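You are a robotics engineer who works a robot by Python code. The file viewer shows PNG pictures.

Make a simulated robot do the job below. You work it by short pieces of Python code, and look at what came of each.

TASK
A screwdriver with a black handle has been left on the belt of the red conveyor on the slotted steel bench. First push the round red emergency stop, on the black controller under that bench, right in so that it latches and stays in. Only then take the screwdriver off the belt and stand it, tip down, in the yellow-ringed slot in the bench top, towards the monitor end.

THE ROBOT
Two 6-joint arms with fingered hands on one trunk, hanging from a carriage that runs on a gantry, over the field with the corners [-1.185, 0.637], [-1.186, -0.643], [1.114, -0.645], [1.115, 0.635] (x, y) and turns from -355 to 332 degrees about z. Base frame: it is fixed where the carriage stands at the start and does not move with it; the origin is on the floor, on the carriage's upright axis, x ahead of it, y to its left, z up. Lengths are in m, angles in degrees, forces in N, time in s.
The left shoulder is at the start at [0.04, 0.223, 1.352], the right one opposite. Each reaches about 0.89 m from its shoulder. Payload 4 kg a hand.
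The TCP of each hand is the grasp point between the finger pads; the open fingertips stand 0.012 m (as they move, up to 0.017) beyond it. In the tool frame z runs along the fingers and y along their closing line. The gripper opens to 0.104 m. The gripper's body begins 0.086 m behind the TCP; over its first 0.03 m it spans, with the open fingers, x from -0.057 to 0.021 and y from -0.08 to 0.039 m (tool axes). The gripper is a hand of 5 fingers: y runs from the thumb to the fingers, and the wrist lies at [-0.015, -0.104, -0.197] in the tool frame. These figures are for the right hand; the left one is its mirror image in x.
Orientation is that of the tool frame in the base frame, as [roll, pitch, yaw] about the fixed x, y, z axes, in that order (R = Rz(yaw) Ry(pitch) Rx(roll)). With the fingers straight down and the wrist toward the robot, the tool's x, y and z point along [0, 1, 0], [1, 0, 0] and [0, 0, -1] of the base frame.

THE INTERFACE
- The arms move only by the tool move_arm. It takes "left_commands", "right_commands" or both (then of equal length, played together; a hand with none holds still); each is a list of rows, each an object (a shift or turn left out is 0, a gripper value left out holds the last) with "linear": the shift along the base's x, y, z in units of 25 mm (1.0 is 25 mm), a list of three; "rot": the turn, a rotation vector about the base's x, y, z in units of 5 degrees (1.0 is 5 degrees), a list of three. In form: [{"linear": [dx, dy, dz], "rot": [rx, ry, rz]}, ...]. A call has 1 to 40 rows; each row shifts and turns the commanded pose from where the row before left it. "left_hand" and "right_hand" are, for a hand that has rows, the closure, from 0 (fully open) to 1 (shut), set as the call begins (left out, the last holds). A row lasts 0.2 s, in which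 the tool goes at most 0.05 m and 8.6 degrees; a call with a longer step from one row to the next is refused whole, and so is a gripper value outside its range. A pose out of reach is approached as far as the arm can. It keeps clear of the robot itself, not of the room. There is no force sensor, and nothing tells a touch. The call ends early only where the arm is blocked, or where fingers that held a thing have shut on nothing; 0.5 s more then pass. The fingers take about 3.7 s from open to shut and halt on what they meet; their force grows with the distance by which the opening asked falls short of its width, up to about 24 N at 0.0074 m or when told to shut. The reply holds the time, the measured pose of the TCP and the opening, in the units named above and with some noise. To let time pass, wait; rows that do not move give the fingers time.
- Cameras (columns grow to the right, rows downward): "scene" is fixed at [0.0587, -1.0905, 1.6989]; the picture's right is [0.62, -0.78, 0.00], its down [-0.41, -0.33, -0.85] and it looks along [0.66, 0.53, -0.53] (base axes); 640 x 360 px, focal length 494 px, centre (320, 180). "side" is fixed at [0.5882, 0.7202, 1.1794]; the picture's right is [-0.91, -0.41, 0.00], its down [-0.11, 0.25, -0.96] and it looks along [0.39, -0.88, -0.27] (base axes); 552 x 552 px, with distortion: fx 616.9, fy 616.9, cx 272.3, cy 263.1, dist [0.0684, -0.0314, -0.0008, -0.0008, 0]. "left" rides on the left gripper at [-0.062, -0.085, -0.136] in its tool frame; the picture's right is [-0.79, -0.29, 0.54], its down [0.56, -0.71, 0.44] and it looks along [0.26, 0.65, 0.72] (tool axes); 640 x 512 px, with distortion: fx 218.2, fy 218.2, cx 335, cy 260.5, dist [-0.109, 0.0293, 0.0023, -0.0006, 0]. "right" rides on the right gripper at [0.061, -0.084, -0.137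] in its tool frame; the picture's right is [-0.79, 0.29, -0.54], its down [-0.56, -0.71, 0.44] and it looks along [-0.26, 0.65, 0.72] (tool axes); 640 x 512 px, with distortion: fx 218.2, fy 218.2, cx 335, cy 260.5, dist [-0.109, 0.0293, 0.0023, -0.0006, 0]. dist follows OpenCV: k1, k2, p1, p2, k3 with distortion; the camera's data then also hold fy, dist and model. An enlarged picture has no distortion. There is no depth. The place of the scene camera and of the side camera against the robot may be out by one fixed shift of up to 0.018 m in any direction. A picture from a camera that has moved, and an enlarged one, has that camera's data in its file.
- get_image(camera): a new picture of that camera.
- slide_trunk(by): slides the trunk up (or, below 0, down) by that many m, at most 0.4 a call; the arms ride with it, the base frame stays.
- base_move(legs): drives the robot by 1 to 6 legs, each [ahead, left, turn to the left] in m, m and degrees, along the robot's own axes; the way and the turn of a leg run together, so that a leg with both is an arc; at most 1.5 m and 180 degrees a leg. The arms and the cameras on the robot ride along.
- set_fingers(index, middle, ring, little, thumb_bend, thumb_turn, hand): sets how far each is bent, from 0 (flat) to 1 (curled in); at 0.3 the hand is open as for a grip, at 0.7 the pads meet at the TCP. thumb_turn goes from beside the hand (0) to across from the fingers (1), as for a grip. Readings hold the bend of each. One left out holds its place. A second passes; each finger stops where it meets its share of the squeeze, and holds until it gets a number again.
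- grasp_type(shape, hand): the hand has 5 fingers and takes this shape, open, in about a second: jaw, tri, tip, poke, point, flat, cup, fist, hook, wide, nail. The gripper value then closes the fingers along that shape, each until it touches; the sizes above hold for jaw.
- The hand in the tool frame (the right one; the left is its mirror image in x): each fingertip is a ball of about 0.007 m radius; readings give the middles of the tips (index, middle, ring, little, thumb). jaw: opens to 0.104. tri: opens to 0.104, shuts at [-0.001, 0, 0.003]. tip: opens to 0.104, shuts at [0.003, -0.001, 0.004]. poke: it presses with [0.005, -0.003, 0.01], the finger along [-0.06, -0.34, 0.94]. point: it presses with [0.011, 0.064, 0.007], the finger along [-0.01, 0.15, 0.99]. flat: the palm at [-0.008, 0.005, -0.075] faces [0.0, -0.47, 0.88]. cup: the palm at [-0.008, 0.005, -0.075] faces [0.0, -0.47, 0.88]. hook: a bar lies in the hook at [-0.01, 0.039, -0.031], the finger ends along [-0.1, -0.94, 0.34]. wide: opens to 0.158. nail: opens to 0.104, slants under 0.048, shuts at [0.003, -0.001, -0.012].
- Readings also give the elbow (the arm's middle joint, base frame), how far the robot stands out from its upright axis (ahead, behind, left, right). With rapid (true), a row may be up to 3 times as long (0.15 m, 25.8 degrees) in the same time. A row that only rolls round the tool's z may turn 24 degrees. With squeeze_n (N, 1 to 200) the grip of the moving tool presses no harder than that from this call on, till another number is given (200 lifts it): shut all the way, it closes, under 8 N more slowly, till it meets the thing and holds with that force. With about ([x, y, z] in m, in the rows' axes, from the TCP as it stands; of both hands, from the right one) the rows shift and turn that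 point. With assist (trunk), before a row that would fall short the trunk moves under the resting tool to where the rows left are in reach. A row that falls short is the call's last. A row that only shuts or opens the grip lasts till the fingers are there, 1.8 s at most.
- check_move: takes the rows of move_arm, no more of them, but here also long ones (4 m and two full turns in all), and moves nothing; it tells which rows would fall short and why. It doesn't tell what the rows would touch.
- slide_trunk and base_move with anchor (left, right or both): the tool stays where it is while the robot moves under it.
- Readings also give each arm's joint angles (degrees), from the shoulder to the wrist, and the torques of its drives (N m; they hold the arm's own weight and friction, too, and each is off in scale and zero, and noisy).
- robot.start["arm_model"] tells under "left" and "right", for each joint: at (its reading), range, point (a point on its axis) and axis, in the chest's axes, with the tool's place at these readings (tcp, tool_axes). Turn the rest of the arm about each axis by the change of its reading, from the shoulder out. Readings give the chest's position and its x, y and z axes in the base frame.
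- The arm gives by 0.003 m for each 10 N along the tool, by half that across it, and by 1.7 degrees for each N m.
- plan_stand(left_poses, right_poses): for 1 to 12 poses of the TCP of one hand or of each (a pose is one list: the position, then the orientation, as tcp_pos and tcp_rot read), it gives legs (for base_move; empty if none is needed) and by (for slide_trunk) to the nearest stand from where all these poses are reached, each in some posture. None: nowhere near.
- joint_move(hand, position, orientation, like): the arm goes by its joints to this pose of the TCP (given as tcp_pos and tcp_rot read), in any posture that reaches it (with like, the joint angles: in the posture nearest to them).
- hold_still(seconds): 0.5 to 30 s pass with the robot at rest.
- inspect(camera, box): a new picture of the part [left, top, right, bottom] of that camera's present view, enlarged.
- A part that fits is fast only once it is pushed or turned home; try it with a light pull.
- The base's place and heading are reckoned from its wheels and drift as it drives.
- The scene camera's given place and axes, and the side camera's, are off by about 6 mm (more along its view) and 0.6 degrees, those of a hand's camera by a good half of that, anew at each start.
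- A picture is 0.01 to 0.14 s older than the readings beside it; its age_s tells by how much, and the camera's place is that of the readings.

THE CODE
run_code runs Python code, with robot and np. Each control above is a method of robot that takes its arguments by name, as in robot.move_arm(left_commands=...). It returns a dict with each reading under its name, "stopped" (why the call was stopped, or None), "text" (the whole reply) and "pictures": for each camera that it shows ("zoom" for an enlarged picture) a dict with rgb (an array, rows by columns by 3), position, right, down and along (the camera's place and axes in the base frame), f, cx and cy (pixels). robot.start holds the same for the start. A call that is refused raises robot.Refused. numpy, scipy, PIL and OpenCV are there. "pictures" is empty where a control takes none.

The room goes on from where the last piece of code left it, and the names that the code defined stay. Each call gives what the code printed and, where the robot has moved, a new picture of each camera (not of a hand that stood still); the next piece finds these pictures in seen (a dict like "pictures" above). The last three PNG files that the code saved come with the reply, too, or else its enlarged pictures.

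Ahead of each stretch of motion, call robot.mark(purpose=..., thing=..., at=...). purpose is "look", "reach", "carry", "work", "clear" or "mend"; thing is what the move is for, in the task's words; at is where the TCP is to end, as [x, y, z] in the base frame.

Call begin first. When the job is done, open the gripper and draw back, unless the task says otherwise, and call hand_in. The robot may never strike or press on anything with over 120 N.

Request:
begin()

```text
The code runs in /workdir/runs/start0.
t: 0.0
left_tcp_pos: [0.607, 0.1425, 0.7672]
left_tcp_rot: [179.9, 0.1, 90.0]
left_gripper_width: 0.1036
left_shape: jaw
left_bend: [0.3, 0.3, 0.3, 0.3, 0.3, 0.98]
left_fingertips: [[-0.0117, 0.0584, 0.0027], [0.0096, 0.0596, 0.0045], [0.031, 0.0589, 0.0002], [0.0551, 0.0553, -0.0177], [0.0001, -0.0598, 0.0018]]
left_joint angles: [23.4, -13.1, 0.0, 52.4, -20.0, -40.2, 12.4]
left_joint torques: [15.93, -4.85, -1.13, 7.04, -0.73, 0.69, 0.23]
left_elbow: [0.1998, 0.1478, 1.0542]
right_tcp_pos: [0.4882, -0.2956, 0.7862]
right_tcp_rot: [179.9, 0.1, 90.1]
right_gripper_width: 0.1038
right_shape: jaw
right_bend: [0.3, 0.3, 0.3, 0.3, 0.3, 0.98]
right_fingertips: [[0.0111, 0.058, 0.0032], [-0.0105, 0.0588, 0.0042], [-0.031, 0.0589, 0.0001], [-0.0559, 0.0546, -0.0184], [-0.0003, -0.0587, 0.0029]]
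right_joint angles: [0.8, 3.8, 0.0, 90.2, 3.8, -54.0, 0.0]
right_joint torques: [10.87, 1.39, -0.29, 5.56, -0.69, 0.66, -0.04]
right_elbow: [0.0758, -0.2469, 1.0095]
trunk travel left (down, up): [-0.525, 0.275]
robot x, y, heading: [-0.0002, 0.0011, 0.2]
stands out: [0.682, 0.094, 0.29, 0.358]
chest position: [0.0002, 0.0007, 1.3524]
chest axes: [[1.0, 0.0, 0.0], [0.0, 1.0, 0.0], [0.0, 0.0, 1.0]]
at 0 s; pictures: scene, right, left, side
```

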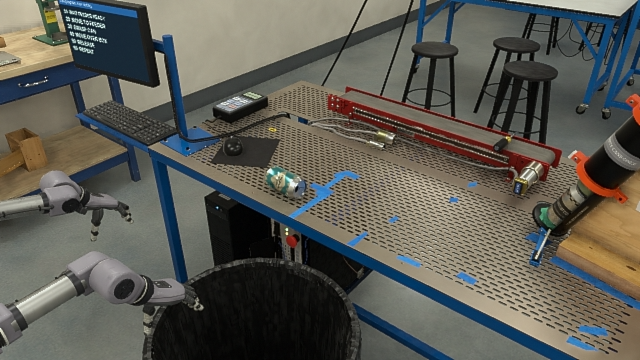

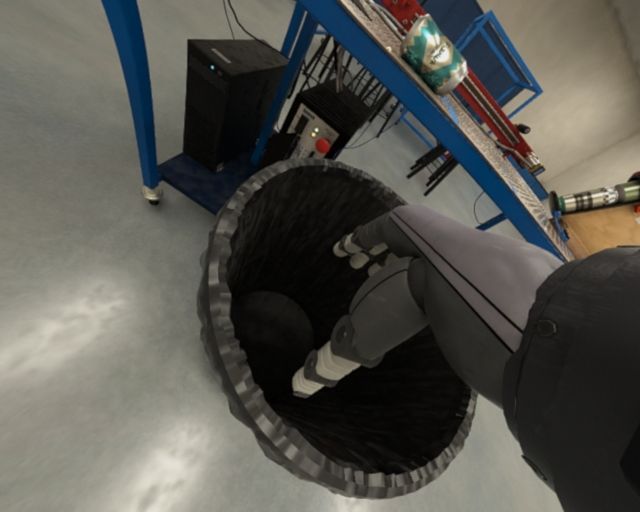

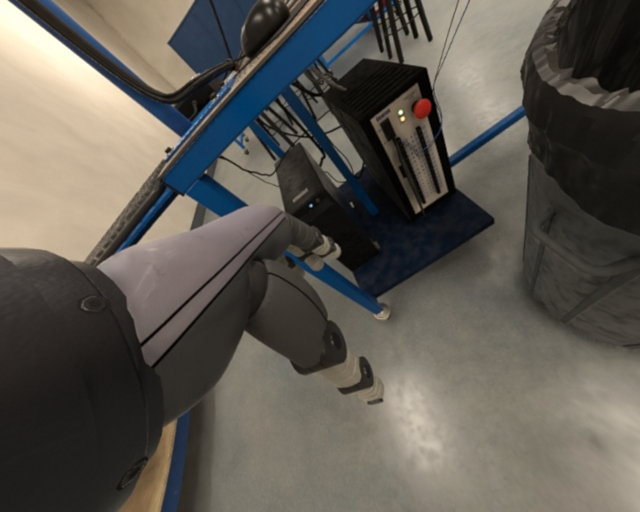

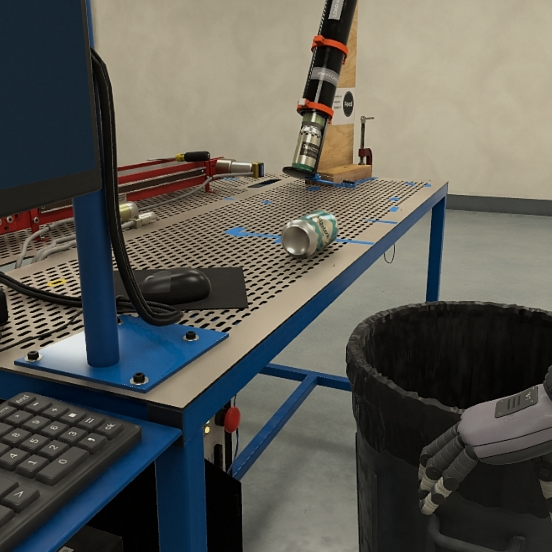

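```python
import json
s=robot.start
for k,v in s.items():
    if k not in('pictures','text'): print(k,v)
for c,p in s['pictures'].items():
    print(c,{k:(v if k!='rgb' else v.shape) for k,v in p.items()})
print([m for m in dir(robot) if not m.startswith('_')])
z1=robot.inspect(camera='scene',box=[460,110,560,190])
z2=robot.inspect(camera='scene',box=[230,100,330,170])
z3=robot.inspect(camera='scene',box=[250,205,340,280])
print({k:(v if k!='rgb' else v.shape) for k,v in z1['pictures']['zoom'].items()})
```

```text
stopped None
t 0.0
left_tcp_pos [0.607, 0.1425, 0.7672]
left_tcp_rot [179.9, 0.1, 90.0]
left_gripper_width 0.1036
left_shape jaw
left_bend [0.3, 0.3, 0.3, 0.3, 0.3, 0.98]
left_fingertips [[-0.0117, 0.0584, 0.0027], [0.0096, 0.0596, 0.0045], [0.031, 0.0589, 0.0002], [0.0551, 0.0553, -0.0177], [0.0001, -0.0598, 0.0018]]
left_joint angles [23.4, -13.1, 0.0, 52.4, -20.0, -40.2, 12.4]
left_joint torques [15.93, -4.85, -1.13, 7.04, -0.73, 0.69, 0.23]
left_elbow [0.1998, 0.1478, 1.0542]
right_tcp_pos [0.4882, -0.2956, 0.7862]
right_tcp_rot [179.9, 0.1, 90.1]
right_gripper_width 0.1038
right_shape jaw
right_bend [0.3, 0.3, 0.3, 0.3, 0.3, 0.98]
right_fingertips [[0.0111, 0.058, 0.0032], [-0.0105, 0.0588, 0.0042], [-0.031, 0.0589, 0.0001], [-0.0559, 0.0546, -0.0184], [-0.0003, -0.0587, 0.0029]]
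right_joint angles [0.8, 3.8, 0.0, 90.2, 3.8, -54.0, 0.0]
right_joint torques [10.87, 1.39, -0.29, 5.56, -0.69, 0.66, -0.04]
right_elbow [0.0758, -0.2469, 1.0095]
trunk travel left (down, up) [-0.525, 0.275]
robot x, y, heading [-0.0002, 0.0011, 0.2]
stands out [0.682, 0.094, 0.29, 0.358]
chest position [0.0002, 0.0007, 1.3524]
chest axes [[1.0, 0.0, 0.0], [0.0, 1.0, 0.0], [0.0, 0.0, 1.0]]
arm_model {'left': {'at': [23.43, -13.13, 0.0, 52.41, -20.01, -40.24, 12.41], 'range': [[-66.0, 170.0], [-23.0, 147.0], [0.0, 0.0], [2.0, 144.0], [-164.0, 164.0], [-115.0, 115.0], [-172.0, 172.0]], 'point': [[0.04, 0.1524, 0.0], [0.04, 0.223, 0.0], [0.08, 0.1995, -0.0922], [0.201, 0.1448, -0.2954], [0.2886, 0.1257, -0.3469], [0.5016, 0.1577, -0.3871], [0.5347, 0.1577, -0.4311]], 'axis': [[0.0, -1.0, 0.0], [0.9175, 0.0, 0.3977], [0.0, 0.0, 0.0], [-0.0903, -0.9739, 0.2084], [-0.9633, 0.1385, 0.23], [-0.1714, -0.9767, -0.1295], [-0.6018, -0.0003, 0.7987]], 'slides': [False, False, False, False, False, False, False], 'tcp': [0.6061, 0.1428, -0.5844], 'tool_axes': [[-0.0003, 1.0, 0.0001], [1.0, 0.0003, 0.0], [0.0, 0.0001, -1.0]]}, 'right': {'at': [0.78, 3.83, 0.0, 90.17, 3.82, -53.95, 0.01], 'range': [[-66.0, 170.0], [-23.0, 147.0], [0.0, 0.0], [2.0, 144.0], [-164.0, 164.0], [-115.0, 115.0], [-172.0, 172.0]], 'point': [[0.04, -0.1523, 0.0], [0.04, -0.223, 0.0], [0.0414, -0.2299, -0.103], [0.0749, -0.246, -0.3429], [0.1743, -0.248, -0.3715], [0.3843, -0.3105, -0.368], [0.4174, -0.3105, -0.4119]], 'axis': [[0.0, -1.0, 0.0], [-0.9999, 0.0, -0.0136], [0.0, 0.0, 0.0], [-0.0009, -0.9978, 0.0668], [0.9999, 0.0002, 0.0165], [0.0002, -1.0, 0.0003], [0.6018, -0.0001, -0.7987]], 'slides': [False, False, False, False, False, False, False], 'tcp': [0.4887, -0.2955, -0.5652], 'tool_axes': [[0.0, 1.0, -0.0001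], [1.0, 0.0, -0.0001], [-0.0001, -0.0001, -1.0]]}}
scene {'position': array([ 0.0587, -1.0905,  1.6989]), 'right': array([ 0.6218, -0.7831,  0.    ]), 'down': array([-0.414 , -0.3288, -0.8488]), 'along': array([ 0.6648,  0.5278, -0.5287]), 'f': 494.5, 'cx': 320.0, 'cy': 180.0, 'age_s': 0.063, 'rgb': (360, 640, 3)}
right {'position': array([ 0.4051, -0.2352,  0.9227]), 'right': array([ 0.2875, -0.7887,  0.5434]), 'down': array([-0.7065, -0.5577, -0.4355]), 'along': array([ 0.6466, -0.2587, -0.7176]), 'f': 218.2, 'cx': 335.0, 'cy': 260.5, 'fy': 218.2, 'dist': array([-0.109 ,  0.0293,  0.0023, -0.0006,  0.    ]), 'model': 'radial', 'age_s': 0.033, 'rgb': (512, 640, 3)}
left {'position': array([0.5225, 0.0808, 0.9035]), 'right': array([-0.2883, -0.7889, -0.5427]), 'down': array([-0.7065,  0.5578, -0.4355]), 'along': array([ 0.6463,  0.2578, -0.7182]), 'f': 218.2, 'cx': 335.0, 'cy': 260.5, 'fy': 218.2, 'dist': array([-0.109 ,  0.0293,  0.0023, -0.0006,  0.    ]), 'model': 'radial', 'age_s': 0.032, 'rgb': (512, 640, 3)}
side {'position': array([0.5882, 0.7202, 1.1794]), 'right': array([-0.9138, -0.4062,  0.    ]), 'down': array([-0.1114,  0.2506, -0.9617]), 'along': array([ 0.3906, -0.8788, -0.2743]), 'f': 616.9, 'cx': 272.3, 'cy': 263.1, 'fy': 616.9, 'dist': array([ 0.0684, -0.0314, -0.0008, -0.0008,  0.    ]), 'model': 'radial', 'age_s': 0.1, 'rgb': (552, 552, 3)}
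['Refused', 'start']
{'position': array([ 0.0587, -1.0905,  1.6989]), 'right': array([ 0.6218, -0.7831,  0.    ]), 'down': array([-0.414 , -0.3288, -0.8488]), 'along': array([ 0.6648,  0.5278, -0.5287]), 'f': 2225.5, 'cx': -535.0, 'cy': 315.0, 'age_s': 0.063, 'rgb': (360, 640, 3)}
at 0 s; pictures: 002_zoom.png, 003_zoom.png, 004_zoom.png
```

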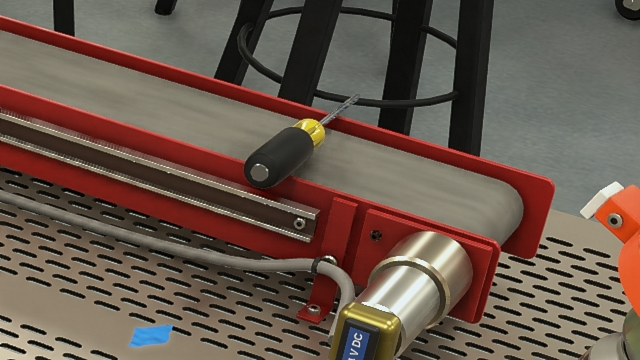

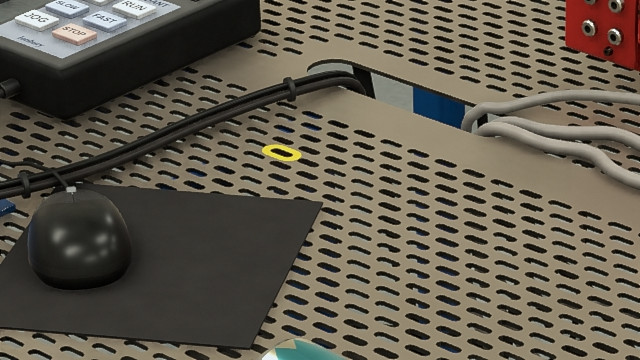

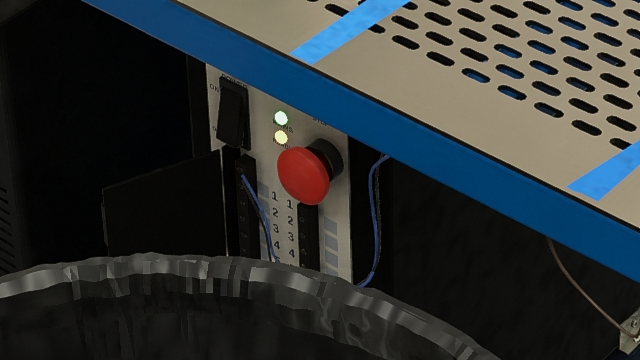

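```python
z4=robot.inspect(camera='side',box=[135,115,235,215])
z5=robot.inspect(camera='side',box=[15,240,115,340])
z6=robot.inspect(camera='side',box=[180,375,280,475])
```

```text
at 0 s; pictures: 005_zoom.png, 006_zoom.png, 007_zoom.png
```

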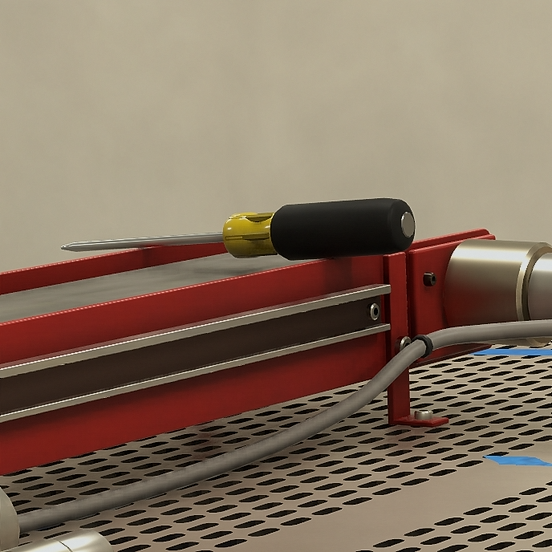

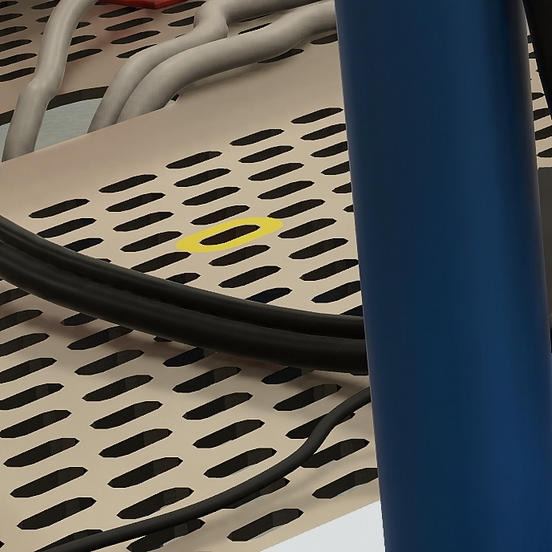

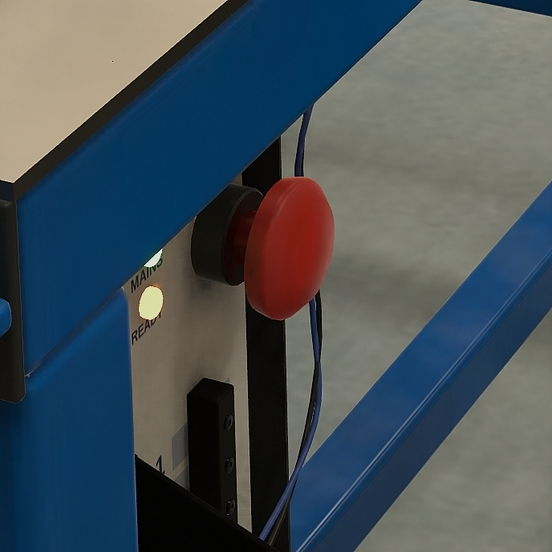

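```python
z7=robot.inspect(camera='left',box=[360,60,480,156])
z8=robot.inspect(camera='right',box=[270,95,380,183])
z9=robot.inspect(camera='right',box=[470,90,580,178])
```

```text
at 0 s; pictures: 008_zoom.png, 009_zoom.png, 010_zoom.png
```

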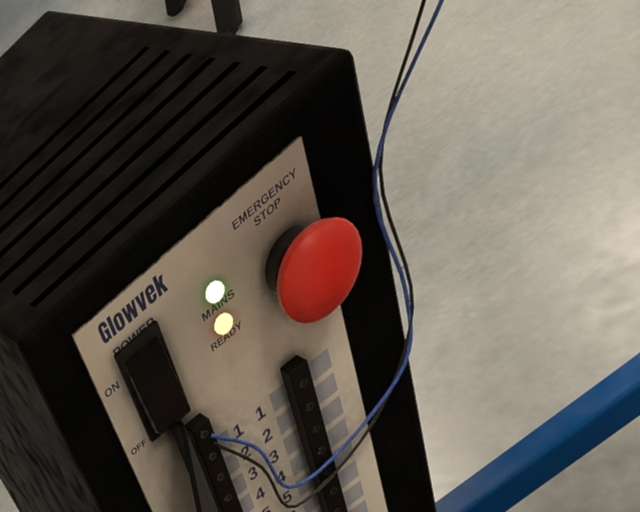

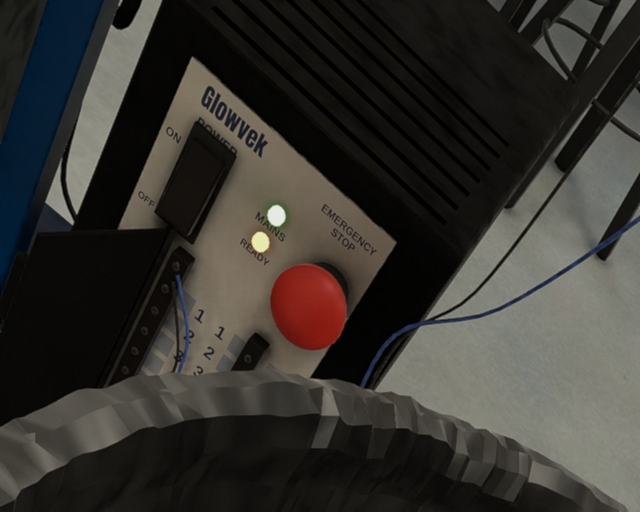

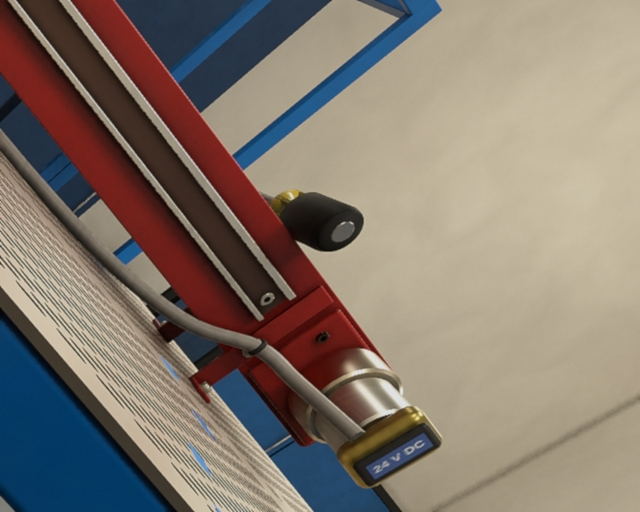

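```python
import cv2
from PIL import Image, ImageDraw
from scipy.spatial.transform import Rotation as Rot
np.set_printoptions(precision=4,suppress=True,linewidth=150)
def Z(z): return z['pictures']['zoom']
def ray(p,u,v):
    f=p['f']; fy=p.get('fy',f)
    if p.get('dist') is not None:
        K=np.array([[f,0,p['cx']],[0,fy,p['cy']],[0,0,1.]])
        q=cv2.undistortPointsIter(np.array([[[u,v]]],float),K,np.array(p['dist'],float),None,None,(3,100,1e-9))[0,0]
    else: q=[(u-p['cx'])/f,(v-p['cy'])/fy]
    d=q[0]*np.array(p['right'])+q[1]*np.array(p['down'])+np.array(p['along'])
    return np.array(p['position']),d/np.linalg.norm(d)
def proj(p,X):
    X=np.atleast_2d(np.array(X,float))-np.array(p['position'])
    c=np.stack([X@p['right'],X@p['down'],X@p['along']],1)
    f=p['f']; fy=p.get('fy',f)
    K=np.array([[f,0,p['cx']],[0,fy,p['cy']],[0,0,1.]])
    d=np.array(p['dist'],float) if p.get('dist') is not None else np.zeros(5)
    uv,_=cv2.projectPoints(c,np.zeros(3),np.zeros(3),K,d)
    return uv[:,0,:]
def tri(obs,verbose=True):
    A=np.zeros((3,3));b=np.zeros(3);rs=[ray(*o) for o in obs]
    for o,d in rs:
        M=np.eye(3)-np.outer(d,d);A+=M;b+=M@o
    X=np.linalg.solve(A,b)
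    if verbose: print(X,'res',[round(float(np.linalg.norm(np.cross(X-o,d))),4) for o,d in rs])
    return X
def onz(p,u,v,z):
    o,d=ray(p,u,v);return o+d*(z-o[2])/d[2]
P0=s['pictures']
print('green LED'); g=tri([(Z(z3),281,118),(Z(z7),215,291),(Z(z8),276,215)])
print('yellow LED'); y=tri([(Z(z3),281,137),(Z(z7),224,323),(Z(z8),260,242),(Z(z6),151,302)])
tri([(Z(z7),224,323),(Z(z8),260,242)])
print('button'); b=tri([(Z(z3),301,177),(Z(z7),322,271),(Z(z8),308,307),(Z(z6),298,249)])
tri([(Z(z7),322,271),(Z(z8),308,307)])
print('panel TL');tri([(Z(z7),73,334),(Z(z8),193,57)])
print('panel TR');tri([(Z(z7),302,137),(Z(z8),397,242)])
print('handle end');he=tri([(Z(z1),259,173),(Z(z4),408,224),(Z(z9),343,232)])
print('tip');tp=tri([(Z(z1),359,96),(Z(z4),61,247)])
print('slot');sl=tri([(Z(z2),281,153),(Z(z5),229,235)])
```

```text
green LED
[ 1.0832 -0.1285  0.6084] res [0.0084, 0.007, 0.0047]
yellow LED
[ 1.0871 -0.1273  0.5895] res [0.0078, 0.0085, 0.0049, 0.0051]
[ 1.0893 -0.1309  0.5829] res [0.0038, 0.0038]
button
[ 1.0577 -0.1718  0.5926] res [0.0071, 0.0083, 0.0045, 0.0041]
[ 1.0599 -0.1752  0.5864] res [0.0042, 0.0042]
panel TL
[ 1.0933 -0.0554  0.6344] res [0.0035, 0.0035]
panel TR
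[ 1.0906 -0.1956  0.6349] res [0.0044, 0.0044]
handle end
[ 1.3974 -0.6995  1.0016] res [0.0042, 0.005, 0.0078]
tip
[ 1.5937 -0.6958  0.9853] res [0.0016, 0.0016]
slot
[1.2262 0.0576 0.902 ] res [0.0012, 0.0012]
at 0 s; pictures: none, as the robot has not moved
```

```python
za=robot.inspect(camera='scene',box=[0,0,320,180])
zb=robot.inspect(camera='scene',box=[0,160,356,360])
zc=robot.inspect(camera='scene',box=[320,60,640,240])
```

```text
at 0 s; pictures: 011_zoom.png, 012_zoom.png, 013_zoom.png
```

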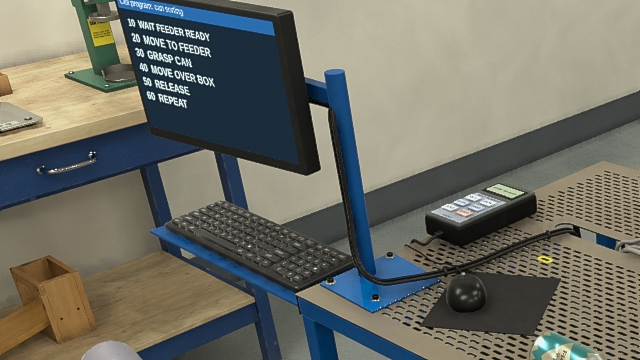

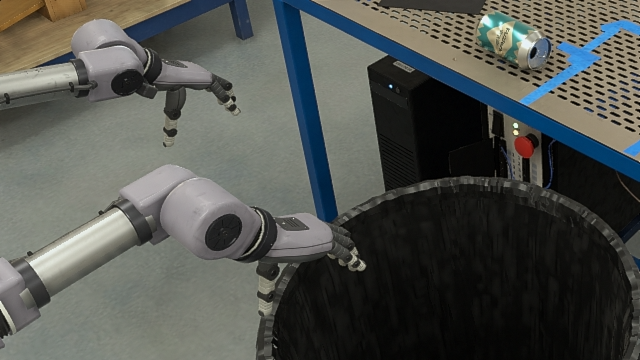

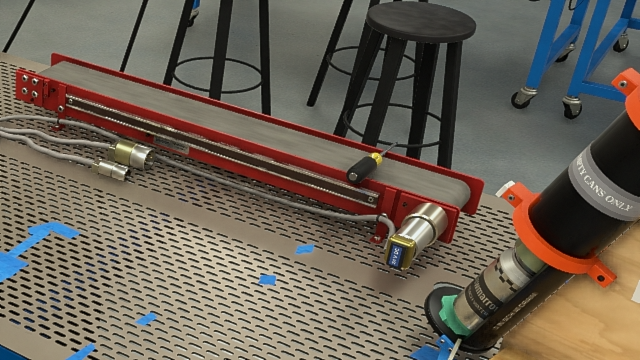

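```python
def Rof(rpy): return Rot.from_euler('xyz',rpy,degrees=True).as_matrix()
def tips(r,h):
    return np.array(r[h+'_tcp_pos'])+np.array(r[h+'_fingertips'])@Rof(r[h+'_tcp_rot']).T
def draw(p,pts,name,r=3,scale=1,col='red',lines=None):
    im=Image.fromarray(np.array(p['rgb']).astype(np.uint8))
    if scale!=1: im=im.resize((int(im.width*scale),int(im.height*scale)),Image.LANCZOS)
    d=ImageDraw.Draw(im)
    if pts is not None and len(pts):
        for i,(u,v) in enumerate(proj(p,pts)*scale):
            d.ellipse([u-r,v-r,u+r,v+r],outline=col)
    for L in (lines or []):
        uv=proj(p,L)*scale
        d.line([tuple(q) for q in uv],fill='lime',width=1)
    im.save(name)
zd=robot.inspect(camera='scene',box=[60,185,167,245])
ze=robot.inspect(camera='scene',box=[120,280,227,340])
zf=robot.inspect(camera='side',box=[400,400,552,552])
draw(Z(zd),tips(s,'left'),'a.png');draw(Z(ze),tips(s,'right'),'b.png');draw(Z(zf),tips(s,'left'),'c.png')
print(tips(s,'left'),tips(s,'right'))
```

```text
[[0.6654 0.1308 0.7646]
 [0.6666 0.1521 0.7628]
 [0.6659 0.1735 0.767 ]
 [0.6623 0.1976 0.7849]
 [0.5472 0.1426 0.7653]] [[ 0.5462 -0.2844  0.7831]
 [ 0.547  -0.306   0.7821]
 [ 0.5472 -0.3265  0.7863]
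 [ 0.5429 -0.3514  0.8048]
 [ 0.4295 -0.296   0.7832]]
at 0 s; pictures: a.png, b.png, c.png
```

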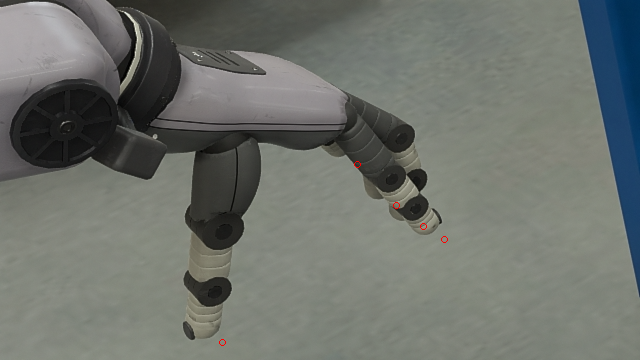

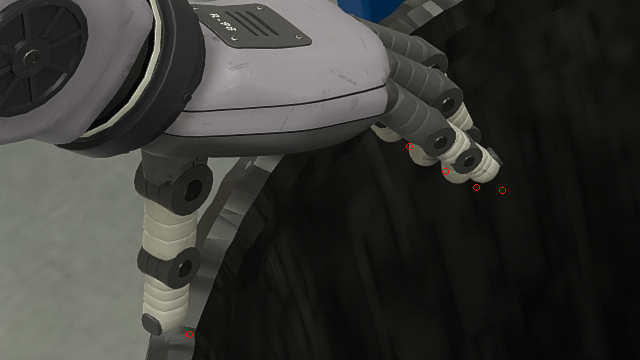

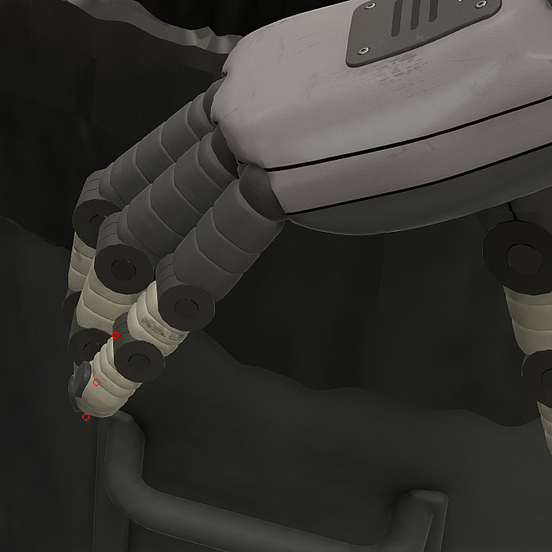

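```python
zg=robot.inspect(camera='scene',box=[135,110,242,170])
zh=robot.inspect(camera='side',box=[0,230,250,480])
zi=robot.inspect(camera='side',box=[260,90,460,290])
```

```text
at 0 s; pictures: 017_zoom.png, 018_zoom.png, 019_zoom.png
```

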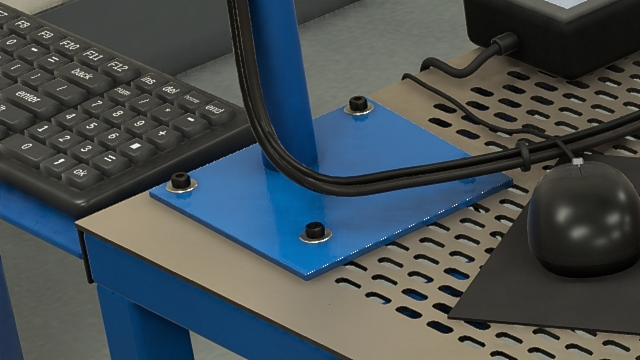

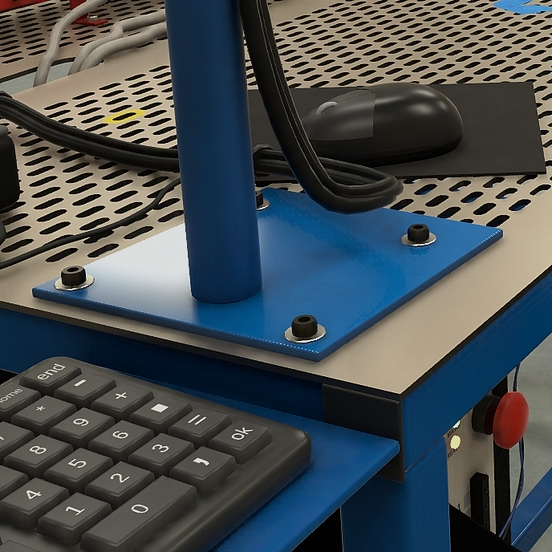

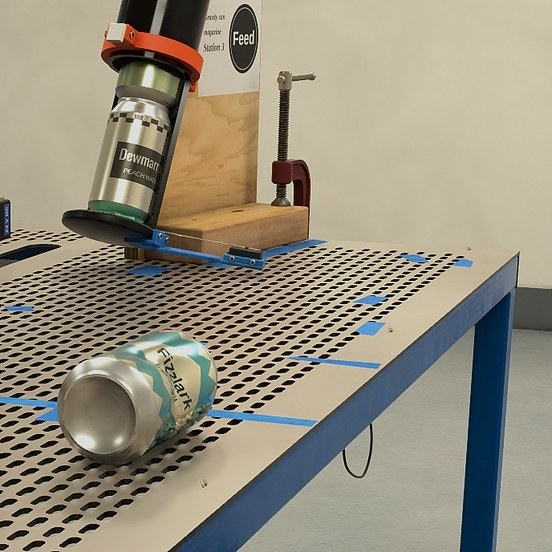

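```python
zj=robot.inspect(camera='scene',box=[255,155,455,267])
zk=robot.inspect(camera='scene',box=[400,210,640,360])
zl=robot.inspect(camera='right',box=[380,0,640,280])
```

```text
at 0 s; pictures: 020_zoom.png, 021_zoom.png, 022_zoom.png
```

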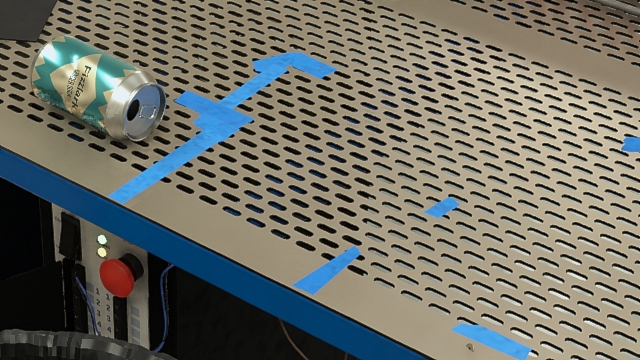

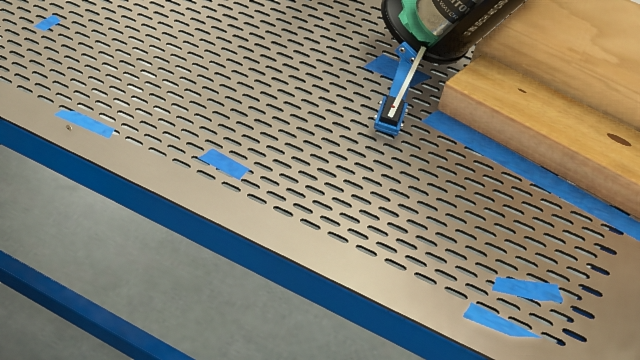

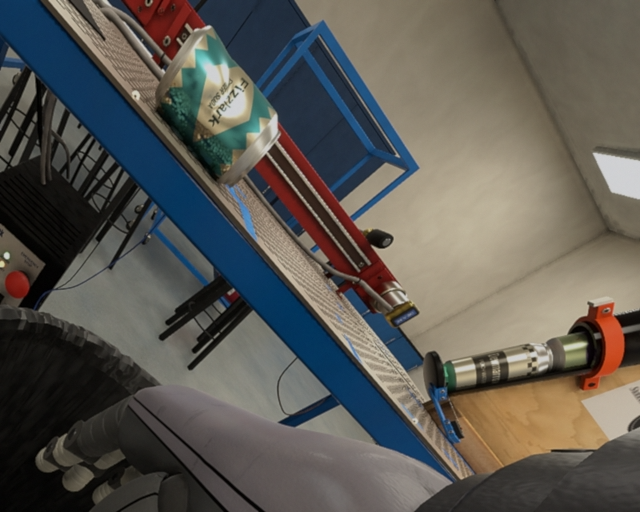

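```python
zm=robot.inspect(camera='left',box=[120,100,270,220])
zn=robot.inspect(camera='left',box=[290,150,510,326])
zo=robot.inspect(camera='right',box=[110,30,340,214])
```

```text
at 0 s; pictures: 023_zoom.png, 024_zoom.png, 025_zoom.png
```

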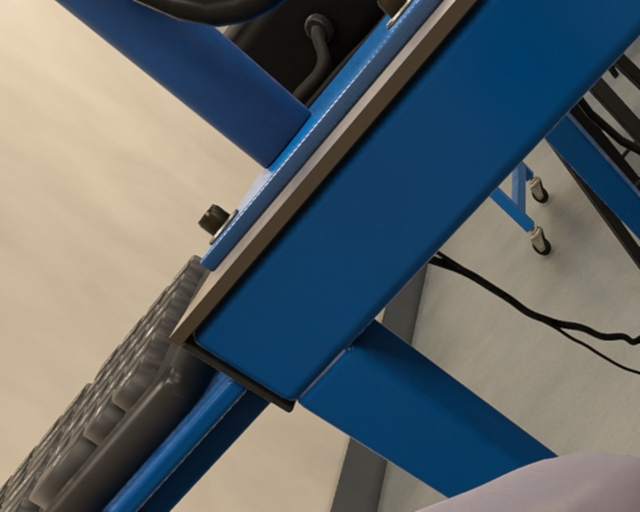

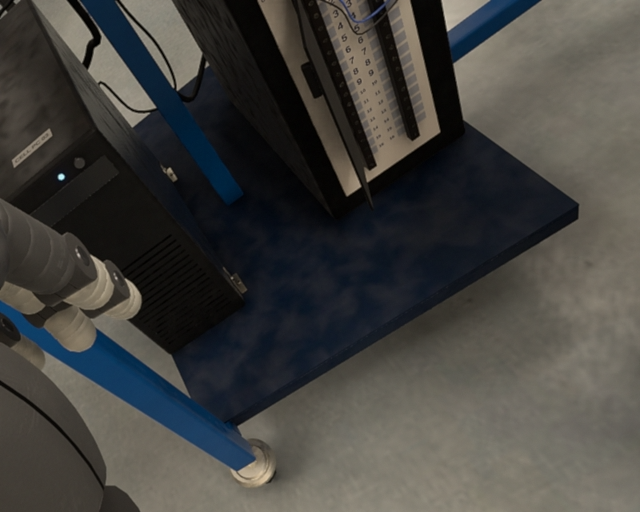

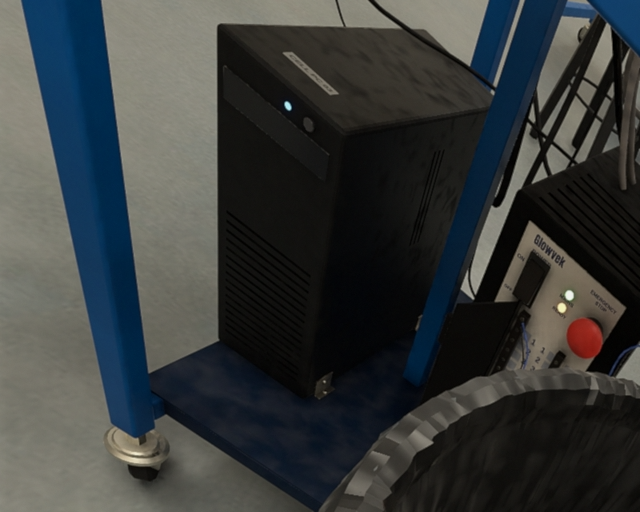

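```python
from scipy.optimize import least_squares
for z in (z7,zm,zn): print({k:v for k,v in Z(z).items() if k!='rgb'})
def tag(z,c):
    p=dict(Z(z)) if 'pictures' in z else dict(z); p['cam']=c; return p
for n,c in dict(z1='scene',z2='scene',z3='scene',z4='side',z5='side',z6='side',z7='left',z8='right',z9='right',za='scene',zb='scene',zc='scene',zd='scene',ze='scene',zf='side',zg='scene',zh='side',zi='side',zj='scene',zk='scene',zl='right',zm='left',zn='left',zo='right').items():
    globals()['p'+n[1:]]=tag(globals()[n],c)
S0={c:tag(P0[c],c) for c in P0}
OBS={
'gled':[(p3,281,118),(p7,215,291),(p8,276,215)],
'yled':[(p3,281,137),(p7,224,323),(p8,260,242),(p6,151,302)],
'pTL':[(p7,73,334),(p8,193,57)],
'pTR':[(p7,302,137),(p8,397,242)],
'hend':[(p1,259,173),(p4,408,224),(p9,343,232)],
'tip':[(p1,359,96),(p4,61,247)],
'slot':[(p2,281,153),(p5,229,235)],
'corner':[(pg,76,222),(ph,401,393),(pm,171,337)],
'boltA':[(pg,180,177),(ph,304,320),(pm,208,214)],
'boltB':[(pg,315,226),(ph,418,228)],
'boltC':[(pg,358,99),(ph,73,271)],
'padA':[(pg,448,317),(ph,546,172)],
'tape1':[(pj,110,197),(pi,311,426)],
'tape2':[(pj,294,285),(pi,377,368)],
'screw2':[(pj,470,347),(pi,390,330)],
'pcled':[(pb,390,87),(pn,61,177),(po,288,106)],
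}
KN=[(tips(s,'left')[4],(pd,204,325)),(tips(s,'left')[0],(pd,428,221)),(tips(s,'right')[4],(pe,166,318)),(tips(s,'right')[3],(pe,486,167)),(tips(s,'left')[3],(pf,97,399)),
    (tips(s,'left')[0],(pn,122,300)),(tips(s,'left')[4],(S0['left'],372,393)),(tips(s,'right')[4],(S0['right'],304,385))]
CAMS=['scene','side','left','right']
def corr(p,th):
    i=CAMS.index(p['cam']); dt=th[6*i:6*i+3]; dr=th[6*i+3:6*i+6]
    A=np.stack([p['right'],p['down'],p['along']],1)
    A2=A@Rot.from_rotvec(dr).as_matrix()
    q=dict(p); q['position']=np.array(p['position'])+A@dt+(th[24:27] if i<2 else 0)
    q['right'],q['down'],q['along']=A2.T
    return q
def prep(o):
    p,u,v=o; _,d=ray(p,u,v); A=np.stack([p['right'],p['down'],p['along']],1)
    return (CAMS.index(p['cam']),np.array(p['position']),A,np.linalg.solve(A,d))
def BA(OBS,KN,th0=None):
    names=list(OBS); X0=[tri(OBS[n],False) for n in names]
    PO=[[prep(o) for o in OBS[n]] for n in names]; PK=[(X,prep(o)) for X,o in KN]
    def res(x):
        th=x[:27]; Rs=[Rot.from_rotvec(th[6*i+3:6*i+6]).as_matrix() for i in range(4)]
        def e(X,po):
            i,pos,A,dc=po; o=pos+A@th[6*i:6*i+3]+(th[24:27] if i<2 else 0); d=A@Rs[i]@dc
            return np.cross(X-o,d),np.linalg.norm(X-o),i
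        r=[]
        for k in range(len(names)):
            for po in PO[k]:
                c,L,i=e(x[27+3*k:30+3*k],po); r+=list(c/(L*(0.0007 if i<2 else 0.0015)+0.0002))
        for X,po in PK:
            c,L,i=e(X,po); r+=list(c/0.0015)
        for i in range(4):
            k=1 if i<2 else 0.55
            r+=list(th[6*i:6*i+3]/(k*np.array([0.004,0.004,0.007])))+list(th[6*i+3:6*i+6]/(k*np.radians(0.45)))
        r+=list(th[24:27]/0.008)
        return np.array(r)
    sol=least_squares(res,np.r_[np.zeros(27),np.ravel(X0)],x_scale=0.005,loss='soft_l1')
    C=np.linalg.inv(sol.jac.T@sol.jac); sd=np.sqrt(np.diag(C))
    th=sol.x[:27]; pts={n:sol.x[27+3*k:30+3*k] for k,n in enumerate(names)}
    print('cost',sol.cost,'n',len(sol.fun))
    for i,c in enumerate(CAMS): print(c,th[6*i:6*i+3],np.degrees(th[6*i+3:6*i+6]))
    print('shift',th[24:27])
    for k,n in enumerate(names):
        print(n,pts[n],'sd',sd[27+3*k:30+3*k],[round(1000*float(np.linalg.norm(np.cross(pts[n]-ray(corr(o[0],th),*o[1:])[0],ray(corr(o[0],th),*o[1:])[1]))),1) for o in OBS[n]])
    for X,o in KN:
        oo,d=ray(corr(o[0],th),*o[1:]); print('kn',o[0]['cam'],round(1000*np.linalg.norm(np.cross(X-oo,d)),1))
    return th,pts
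TH,PT=BA(OBS,KN)
def C(p): return corr(p,TH)
def T(*obs): return tri([(C(o[0]),o[1],o[2]) for o in obs])
print('button');btn=T((p3,301,177),(p7,322,271),(p8,308,307),(p6,298,249))
```

```text
{'position': array([0.5225, 0.0808, 0.9035]), 'right': array([-0.2883, -0.7889, -0.5427]), 'down': array([-0.7065,  0.5578, -0.4355]), 'along': array([ 0.6463,  0.2578, -0.7182]), 'f': 952.2, 'cx': -90.4, 'cy': 981.7, 'age_s': 0.032}
{'position': array([0.5225, 0.0808, 0.9035]), 'right': array([-0.2883, -0.7889, -0.5427]), 'down': array([-0.7065,  0.5578, -0.4355]), 'along': array([ 0.6463,  0.2578, -0.7182]), 'f': 803.6, 'cx': 882.4, 'cy': 663.4, 'age_s': 0.032}
{'position': array([0.5225, 0.0808, 0.9035]), 'right': array([-0.2883, -0.7889, -0.5427]), 'down': array([-0.7065,  0.5578, -0.4355]), 'along': array([ 0.6463,  0.2578, -0.7182]), 'f': 582.6, 'cx': 125.7, 'cy': 324.8, 'age_s': 0.032}
cost 7.0405325798874525 n 168
scene [-0.0003 -0.0001  0.0016] [-0.0073  0.1243  0.0185]
side [0.0005 0.001  0.0067] [-0.034  -0.0068  0.1261]
left [-0.0033 -0.0036 -0.0003] [ 0.0433 -0.1158 -0.021 ]
right [-0.0011  0.     -0.0006] [ 0.0052 -0.166  -0.0691]
shift [ 0.0009 -0.0038 -0.0105]
gled [ 1.0903 -0.1293  0.6031] sd [0.0033 0.0019 0.0026] [0.2, 0.2, 0.3]
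yled [ 1.0902 -0.1284  0.5845] sd [0.003  0.0018 0.0025] [0.3, 0.3, 0.1, 0.3]
pTL [ 1.0927 -0.0531  0.637 ] sd [0.0049 0.0019 0.003 ] [0.3, 0.4]
pTR [ 1.0914 -0.1931  0.6366] sd [0.0048 0.0021 0.003 ] [0.5, 0.7]
hend [ 1.3982 -0.702   0.9931] sd [0.005  0.0033 0.0035] [0.1, 0.2, 0.3]
tip [ 1.5949 -0.7027  0.9735] sd [0.0063 0.0036 0.0041] [0.1, 0.1]
slot [1.2282 0.0499 0.8906] sd [0.0035 0.0021 0.0023] [0.1, 0.0]
corner [0.8656 0.2903 0.8907] sd [0.0018 0.0017 0.0015] [0.7, 0.0, 0.2]
boltA [0.9255 0.2711 0.9023] sd [0.0021 0.0017 0.0015] [0.8, 0.2, 0.3]
boltB [0.9345 0.1623 0.9025] sd [0.002  0.0019 0.0016] [0.0, 0.0]
boltC [1.0551 0.2716 0.9023] sd [0.0029 0.0022 0.0019] [0.4, 0.1]
padA [0.9233 0.0394 0.8928] sd [0.0019 0.0018 0.0016] [0.1, 0.0]
tape1 [ 0.8655 -0.3514  0.891 ] sd [0.002  0.0022 0.0021] [0.1, 0.1]
tape2 [ 0.8666 -0.5431  0.8914] sd [0.0025 0.0025 0.0026] [0.1, 0.1]
screw2 [ 0.8892 -0.6892  0.892 ] sd [0.003  0.0028 0.0029] [0.3, 0.4]
pcled [1.0568 0.2077 0.5691] sd [0.0044 0.0028 0.0033] [1.4, 0.7, 1.1]
kn scene 0.6
kn scene 1.2
kn scene 1.3
kn scene 1.2
kn side 0.7
kn left 0.3
kn left 1.7
kn right 0.5
button
[ 1.0613 -0.1731  0.5874] res [0.0007, 0.0002, 0.0009, 0.0014]
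at 0 s; pictures: none, as the robot has not moved
```

```python
# bin rim fit (outer top edge)
rim=[(S0['right'],201,265),(S0['right'],225,210),(S0['right'],262,168),(S0['right'],310,157),(S0['right'],365,173),(S0['right'],203,335),(S0['right'],235,410),(S0['right'],290,470),(S0['right'],370,498),(S0['right'],440,475),(S0['right'],475,410),
     (pb,470,177),(pb,380,193),(pb,560,192),(pb,630,250),(pb,258,340),(S0['side'],347,350),(S0['side'],380,312),(S0['side'],450,301),(S0['side'],530,306)]
ang=np.linspace(0,2*np.pi,1441)
def rr(x):
    c=np.stack([x[0]+x[3]*np.cos(ang),x[1]+x[3]*np.sin(ang),x[2]+0*ang],1);r=[]
    for o in rim:
        oo,d=ray(C(o[0]),*o[1:]); r.append(np.linalg.norm(np.cross(c-oo,d),axis=1).min()-0.012)
    return r
so=least_squares(rr,[0.55,-0.42,0.68,0.24],diff_step=1e-3);print('bin',so.x,np.round(so.fun,3))
BIN=so.x
print('can bottom/top');
print(onz(C(pi),101,415,0.924),onz(C(pj),143,112,0.924))
print('post top',onz(C(pg),290,165,0.897),onz(C(ph),226,292,0.897))
def onx(p,u,v,x):
    o,d=ray(p,u,v);return o+d*(x-o[0])/d[0]
def ony(p,u,v,y):
    o,d=ray(p,u,v);return o+d*(y-o[1])/d[1]
print('post top',ony(C(pa),335,72,0.25))
print('monitor corner');T((pa,305,175),(S0['side'],101,188))
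print('monitor top',ony(C(pa),280,15,0.25),'monitor far',onx(C(pa),148,133,0.9))
print('tray',onz(C(pa),150,231,0.87))
print('beam bottom',onx(C(pm),297,400,0.868),onx(C(pm),600,80,0.868))
print('feeder clamp white');T((p1,603,200),(pi,116,32),(pl,600,306))
print('feeder disc');T((pc,452,312),(pi,107,222),(pl,436,374))
print('wood block',onz(C(pk),440,110,0.891),onz(C(pk),640,218,0.891))
print('switch',onz(C(pk),388,130,0.9))
print('upper clamp');T((pc,636,95),(S0['side'],322,42))
print('door top corner');T((p3,103,187),(p8,35,232))
print('door hinge top');T((p3,219,150),(p8,166,229))
print('upright foot');T((pn,230,203),(po,418,385))
print('pc corner');T((pn,95,128),(po,345,133))
print('motor label');T((p1,355,345),(p9,398,456))
print('bench far corner',onz(C(pi),520,252,0.891), onz(C(pa),604,161,0.891))
print('mouse',onz(C(p2),80,245,0.91))
print('pendant',onz(C(pa),462,246,0.891),onz(C(pa),537,212,0.891))
print('conveyor left end',onz(C(pc),16,70,0.97),onz(C(pc),52,53,0.97))
print('conveyor right end',onz(C(p1),500,245,0.97),onz(C(p1),553,180,0.97))
```

```text
bin [ 0.634  -0.4318  0.6888  0.2703] [-0.    -0.004  0.003  0.003 -0.001 -0.002 -0.008 -0.011 -0.002 -0.002 -0.006  0.003  0.007  0.002 -0.006 -0.008  0.002 -0.004 -0.006 -0.004]
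can bottom/top
[ 0.9531 -0.2009  0.924 ] [ 0.9457 -0.321   0.924 ]
post top [0.9801 0.2429 0.897 ] [0.9825 0.2524 0.897 ]
post top [0.9867 0.25   1.249 ]
monitor corner
[0.9305 0.2979 1.084 ] res [0.0003, 0.0003]
monitor top [0.9088 0.25   1.3495] monitor far [0.9    0.7457 1.0673]
tray [0.867 0.777 0.87 ]
beam bottom [0.868  0.286  0.8513] [0.868  0.1169 0.8504]
feeder clamp white
[ 1.2287 -0.9307  1.1223] res [0.0031, 0.0022, 0.0049]
feeder disc
[ 1.2296 -0.9125  0.9353] res [0.0027, 0.0025, 0.0047]
wood block [ 1.1484 -0.9719  0.891 ] [ 1.1068 -1.1601  0.891 ]
switch [ 1.0732 -0.9421  0.9   ]
upper clamp
[ 1.2073 -1.0216  1.2787] res [0.0025, 0.0025]
door top corner
[ 0.9863 -0.0433  0.5595] res [0.0006, 0.0006]
door hinge top
[ 1.0701 -0.0827  0.5628] res [0.0002, 0.0002]
upright foot
[1.3183 0.0811 0.1443] res [0.0056, 0.0056]
pc corner
[1.0639 0.1482 0.5846] res [0.0003, 0.0003]
motor label
[ 1.3    -0.8104  0.9491] res [0.0019, 0.0019]
bench far corner [ 0.8598 -1.1864  0.891 ] [1.6775 0.2876 0.891 ]
mouse [1.0205 0.0318 0.91  ]
pendant [1.1732 0.2095 0.891 ] [1.3756 0.2087 0.891 ]
conveyor left end [ 1.461  -0.0254  0.97  ] [ 1.5744 -0.0276  0.97  ]
conveyor right end [ 1.4444 -0.8478  0.97  ] [ 1.5568 -0.8486  0.97  ]
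at 0 s; pictures: none, as the robot has not moved
```

```python
AM=s['arm_model']
def rotm(ax,a):
    ax=np.array(ax,float);n=np.linalg.norm(ax)
    if n<1e-9: return np.eye(3)
    x,y,z=ax/n;K=np.array([[0,-z,y],[z,0,-x],[-y,x,0]]);return np.eye(3)+np.sin(a)*K+(1-np.cos(a))*K@K
def Rz(d): return rotm([0,0,1],np.radians(d))
def Ry(d): return rotm([0,1,0],np.radians(d))
def Rx(d): return rotm([1,0,0],np.radians(d))
def fk(h,q,ch=(0,0,1.3524,0)):
    m=AM[h];R=np.eye(3);t=np.zeros(3);pts=[];axs=[]
    for i in range(7):
        p=np.array(m['point'][i]);pts.append(R@p+t);axs.append(R@np.array(m['axis'][i]))
        Ri=rotm(m['axis'][i],np.radians(q[i]-m['at'][i]));t=t+R@(p-Ri@p);R=R@Ri
    Rc=Rz(ch[3]);c=np.array(ch[:3])
    return Rc@(R@np.array(m['tcp'])+t)+c,Rc@R@np.array(m['tool_axes']).T,np.array(pts)@Rc.T+c,np.array(axs)@Rc.T
IDX=[0,1,3,4,5,6]
def ik(h,p,R,ch,q0):
    rg=np.array(AM[h]['range'])[IDX]
    def f(x):
        q=np.zeros(7);q[IDX]=x;pp,RR,_,_=fk(h,q,ch)
        return np.r_[pp-p,0.2*Rot.from_matrix(RR@R.T).as_rotvec()]
    x=np.clip(np.array(q0,float)[IDX],rg[:,0]+.01,rg[:,1]-.01)
    for it in range(60):
        q=np.zeros(7);q[IDX]=x;pp,RR,P,A=fk(h,q,ch)
        e=np.r_[p-pp,0.2*Rot.from_matrix(R@RR.T).as_rotvec()]
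        if np.linalg.norm(e)<1e-5: break
        J=np.array([np.r_[np.cross(A[i],pp-P[i]),0.2*A[i]] for i in IDX]).T
        dx=np.degrees(J.T@np.linalg.solve(J@J.T+(1e-5+0.02*min(e@e,1))*np.eye(6),e))
        dx*=min(1,20/np.abs(dx).max());x=np.clip(x+dx,rg[:,0],rg[:,1])
    q=np.zeros(7);q[IDX]=x
    return q,np.linalg.norm(f(x))
def margin(h,q):
    rg=np.array(AM[h]['range'])[IDX];x=np.array(q)[IDX];return np.minimum(x-rg[:,0],rg[:,1]-x).min()
def chest(r):
    a=r['chest axes'][0];return (*r['chest position'],np.degrees(np.arctan2(a[1],a[0])))
for h in('left','right'):
    p,R,P,A=fk(h,s[h+'_joint angles'],chest(s));print(h,p,P)
def seg(a,b,r,n=6): return [(a+(b-a)*t,r) for t in np.linspace(0,1,n)]
def spheres(h,q,ch,hand=True):
    p,R,P,A=fk(h,q,ch);m=np.array([1 if h=='right' else -1,1,1])
    S=seg(P[1],P[3],0.06)+seg(P[3],P[4],0.055,3)+seg(P[4],P[5]+(P[4]-P[5])-A[4]*((P[4]-P[5])@A[4]),0.045)+seg(P[5],P[6],0.05,2)
    if hand:
        for c,r in [((0.061,-0.09,-0.145),0.03),((-0.015,-0.06,-0.135),0.04),((0,-0.02,-0.10),0.028),((-0.035,-0.02,-0.10),0.028),((0.005,0.02,-0.08),0.022),((-0.04,0.02,-0.08),0.022),((0,-0.04,-0.06),0.02)]:
            S.append((p+R@(np.array(c)*m),r))
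    return np.array([c for c,r in S]),np.array([r for c,r in S])
def dbox(X,lo,hi):
    d=np.maximum(np.array(lo)-X,X-np.array(hi));return np.linalg.norm(np.maximum(d,0),axis=1)+np.minimum(d.max(1),0)
def dcap(X,a,b,r):
    a=np.array(a);b=np.array(b);t=np.clip((X-a)@(b-a)/((b-a)@(b-a)),0,1);return np.linalg.norm(X-a-np.outer(t,b-a),axis=1)-r
def dcyl(X,c,r,z):
    d=np.stack([np.linalg.norm(X[:,:2]-c,axis=1)-r,X[:,2]-z],1);return np.linalg.norm(np.maximum(d,0),axis=1)+np.minimum(d.max(1),0)
OB={'bench':lambda X:dbox(X,[0.865,-1.19,0.85],[1.68,0.29,0.891]),
'leg':lambda X:dbox(X,[0.865,0.245,0],[0.91,0.29,0.89]),
'tray':lambda X:dbox(X,[0.865,0.29,0.84],[1.1,0.78,0.91]),
'bin':lambda X:dcyl(X,BIN[:2],0.29,0.705),
'can':lambda X:dcap(X,[0.952,-0.22,0.924],[0.947,-0.30,0.924],0.04),
'post':lambda X:dcap(X,[0.975,0.24,0.89],[0.975,0.24,1.25],0.04),
'monitor':lambda X:dbox(X,[0.90,0.28,1.06],[0.99,0.8,1.37]),
'mouse':lambda X:dcap(X,[1.0,0.01,0.895],[1.05,0.06,0.895],0.035),
'cable':lambda X:dcap(X,[1.0,0.13,0.9],[1.36,0.11,0.9],0.015),
'pendant':lambda X:dbox(X,[1.17,0.2,0.89],[1.38,0.31,0.94]),
'feeder':lambda X:dcap(X,[1.23,-0.915,0.94],[1.14,-1.2,1.65],0.075),
'wood':lambda X:dbox(X,[1.1,-1.25,0.89],[1.25,-0.97,1.5]),
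'conv':lambda X:dbox(X,[1.44,-0.85,0.89],[1.575,-0.02,0.972]),
'motor':lambda X:dcap(X,[1.31,-0.81,0.945],[1.44,-0.81,0.945],0.035),
'ctrl':lambda X:dbox(X,[1.088,-0.22,0.15],[1.5,-0.03,0.67]),
'door':lambda X:np.minimum(dcap(X,[0.986,-0.043,0.555],[1.08,-0.085,0.555],0.006),dcap(X,[0.986,-0.043,0.555],[0.986,-0.043,0.2],0.006)),
'pc':lambda X:dbox(X,[1.05,0.14,0.15],[1.5,0.33,0.59]),
}
def clear(h,q,ch,n=3):
    X,r=spheres(h,q,ch);d={k:(f(X)-r) for k,f in OB.items()}
    return [(k,round(float(d[k].min()),3),int(d[k].argmin())) for k in sorted(d,key=lambda k:d[k].min())[:n]]
def drawS(p,X,r,name,scale=2):
    im=Image.fromarray(np.array(p['rgb']).astype(np.uint8));im=im.resize((im.width*scale,im.height*scale),Image.LANCZOS);d=ImageDraw.Draw(im)
    for x,ri,(u,v) in zip(X,r,proj(p,X)*scale):
        L=(x-p['position'])@p['along']
        if L>0.1:
            k=ri*p['f']/L*scale;d.ellipse([u-k,v-k,u+k,v+k],outline='lime')
    im.save(name)
XL,rL=spheres('left',s['left_joint angles'],chest(s));XR,rR=spheres('right',s['right_joint angles'],chest(s))
drawS(C(S0['scene']),np.r_[XL,XR],np.r_[rL,rR],'a.png')
print(clear('left',s['left_joint angles'],chest(s)),clear('right',s['right_joint angles'],chest(s)))
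```

```text
left [0.6061 0.1438 0.7677] [[0.0402 0.1531 1.3524]
 [0.0402 0.2237 1.3524]
 [0.0802 0.2003 1.2602]
 [0.2011 0.1457 1.0569]
 [0.2886 0.1266 1.0053]
 [0.5016 0.1587 0.965 ]
 [0.5347 0.1587 0.921 ]]
right [ 0.489  -0.2946  0.7875] [[ 0.0402 -0.1516  1.3524]
 [ 0.0402 -0.2223  1.3524]
 [ 0.0416 -0.2291  1.2494]
 [ 0.0752 -0.2451  1.0095]
 [ 0.1746 -0.2471  0.981 ]
 [ 0.3846 -0.3096  0.9847]
 [ 0.4177 -0.3096  0.9408]]
[('bench', 0.217, 21), ('leg', 0.225, 22), ('tray', 0.239, 22)] [('bin', 0.122, 23), ('bench', 0.334, 22), ('can', 0.38, 21)]
at 0 s; pictures: a.png
```

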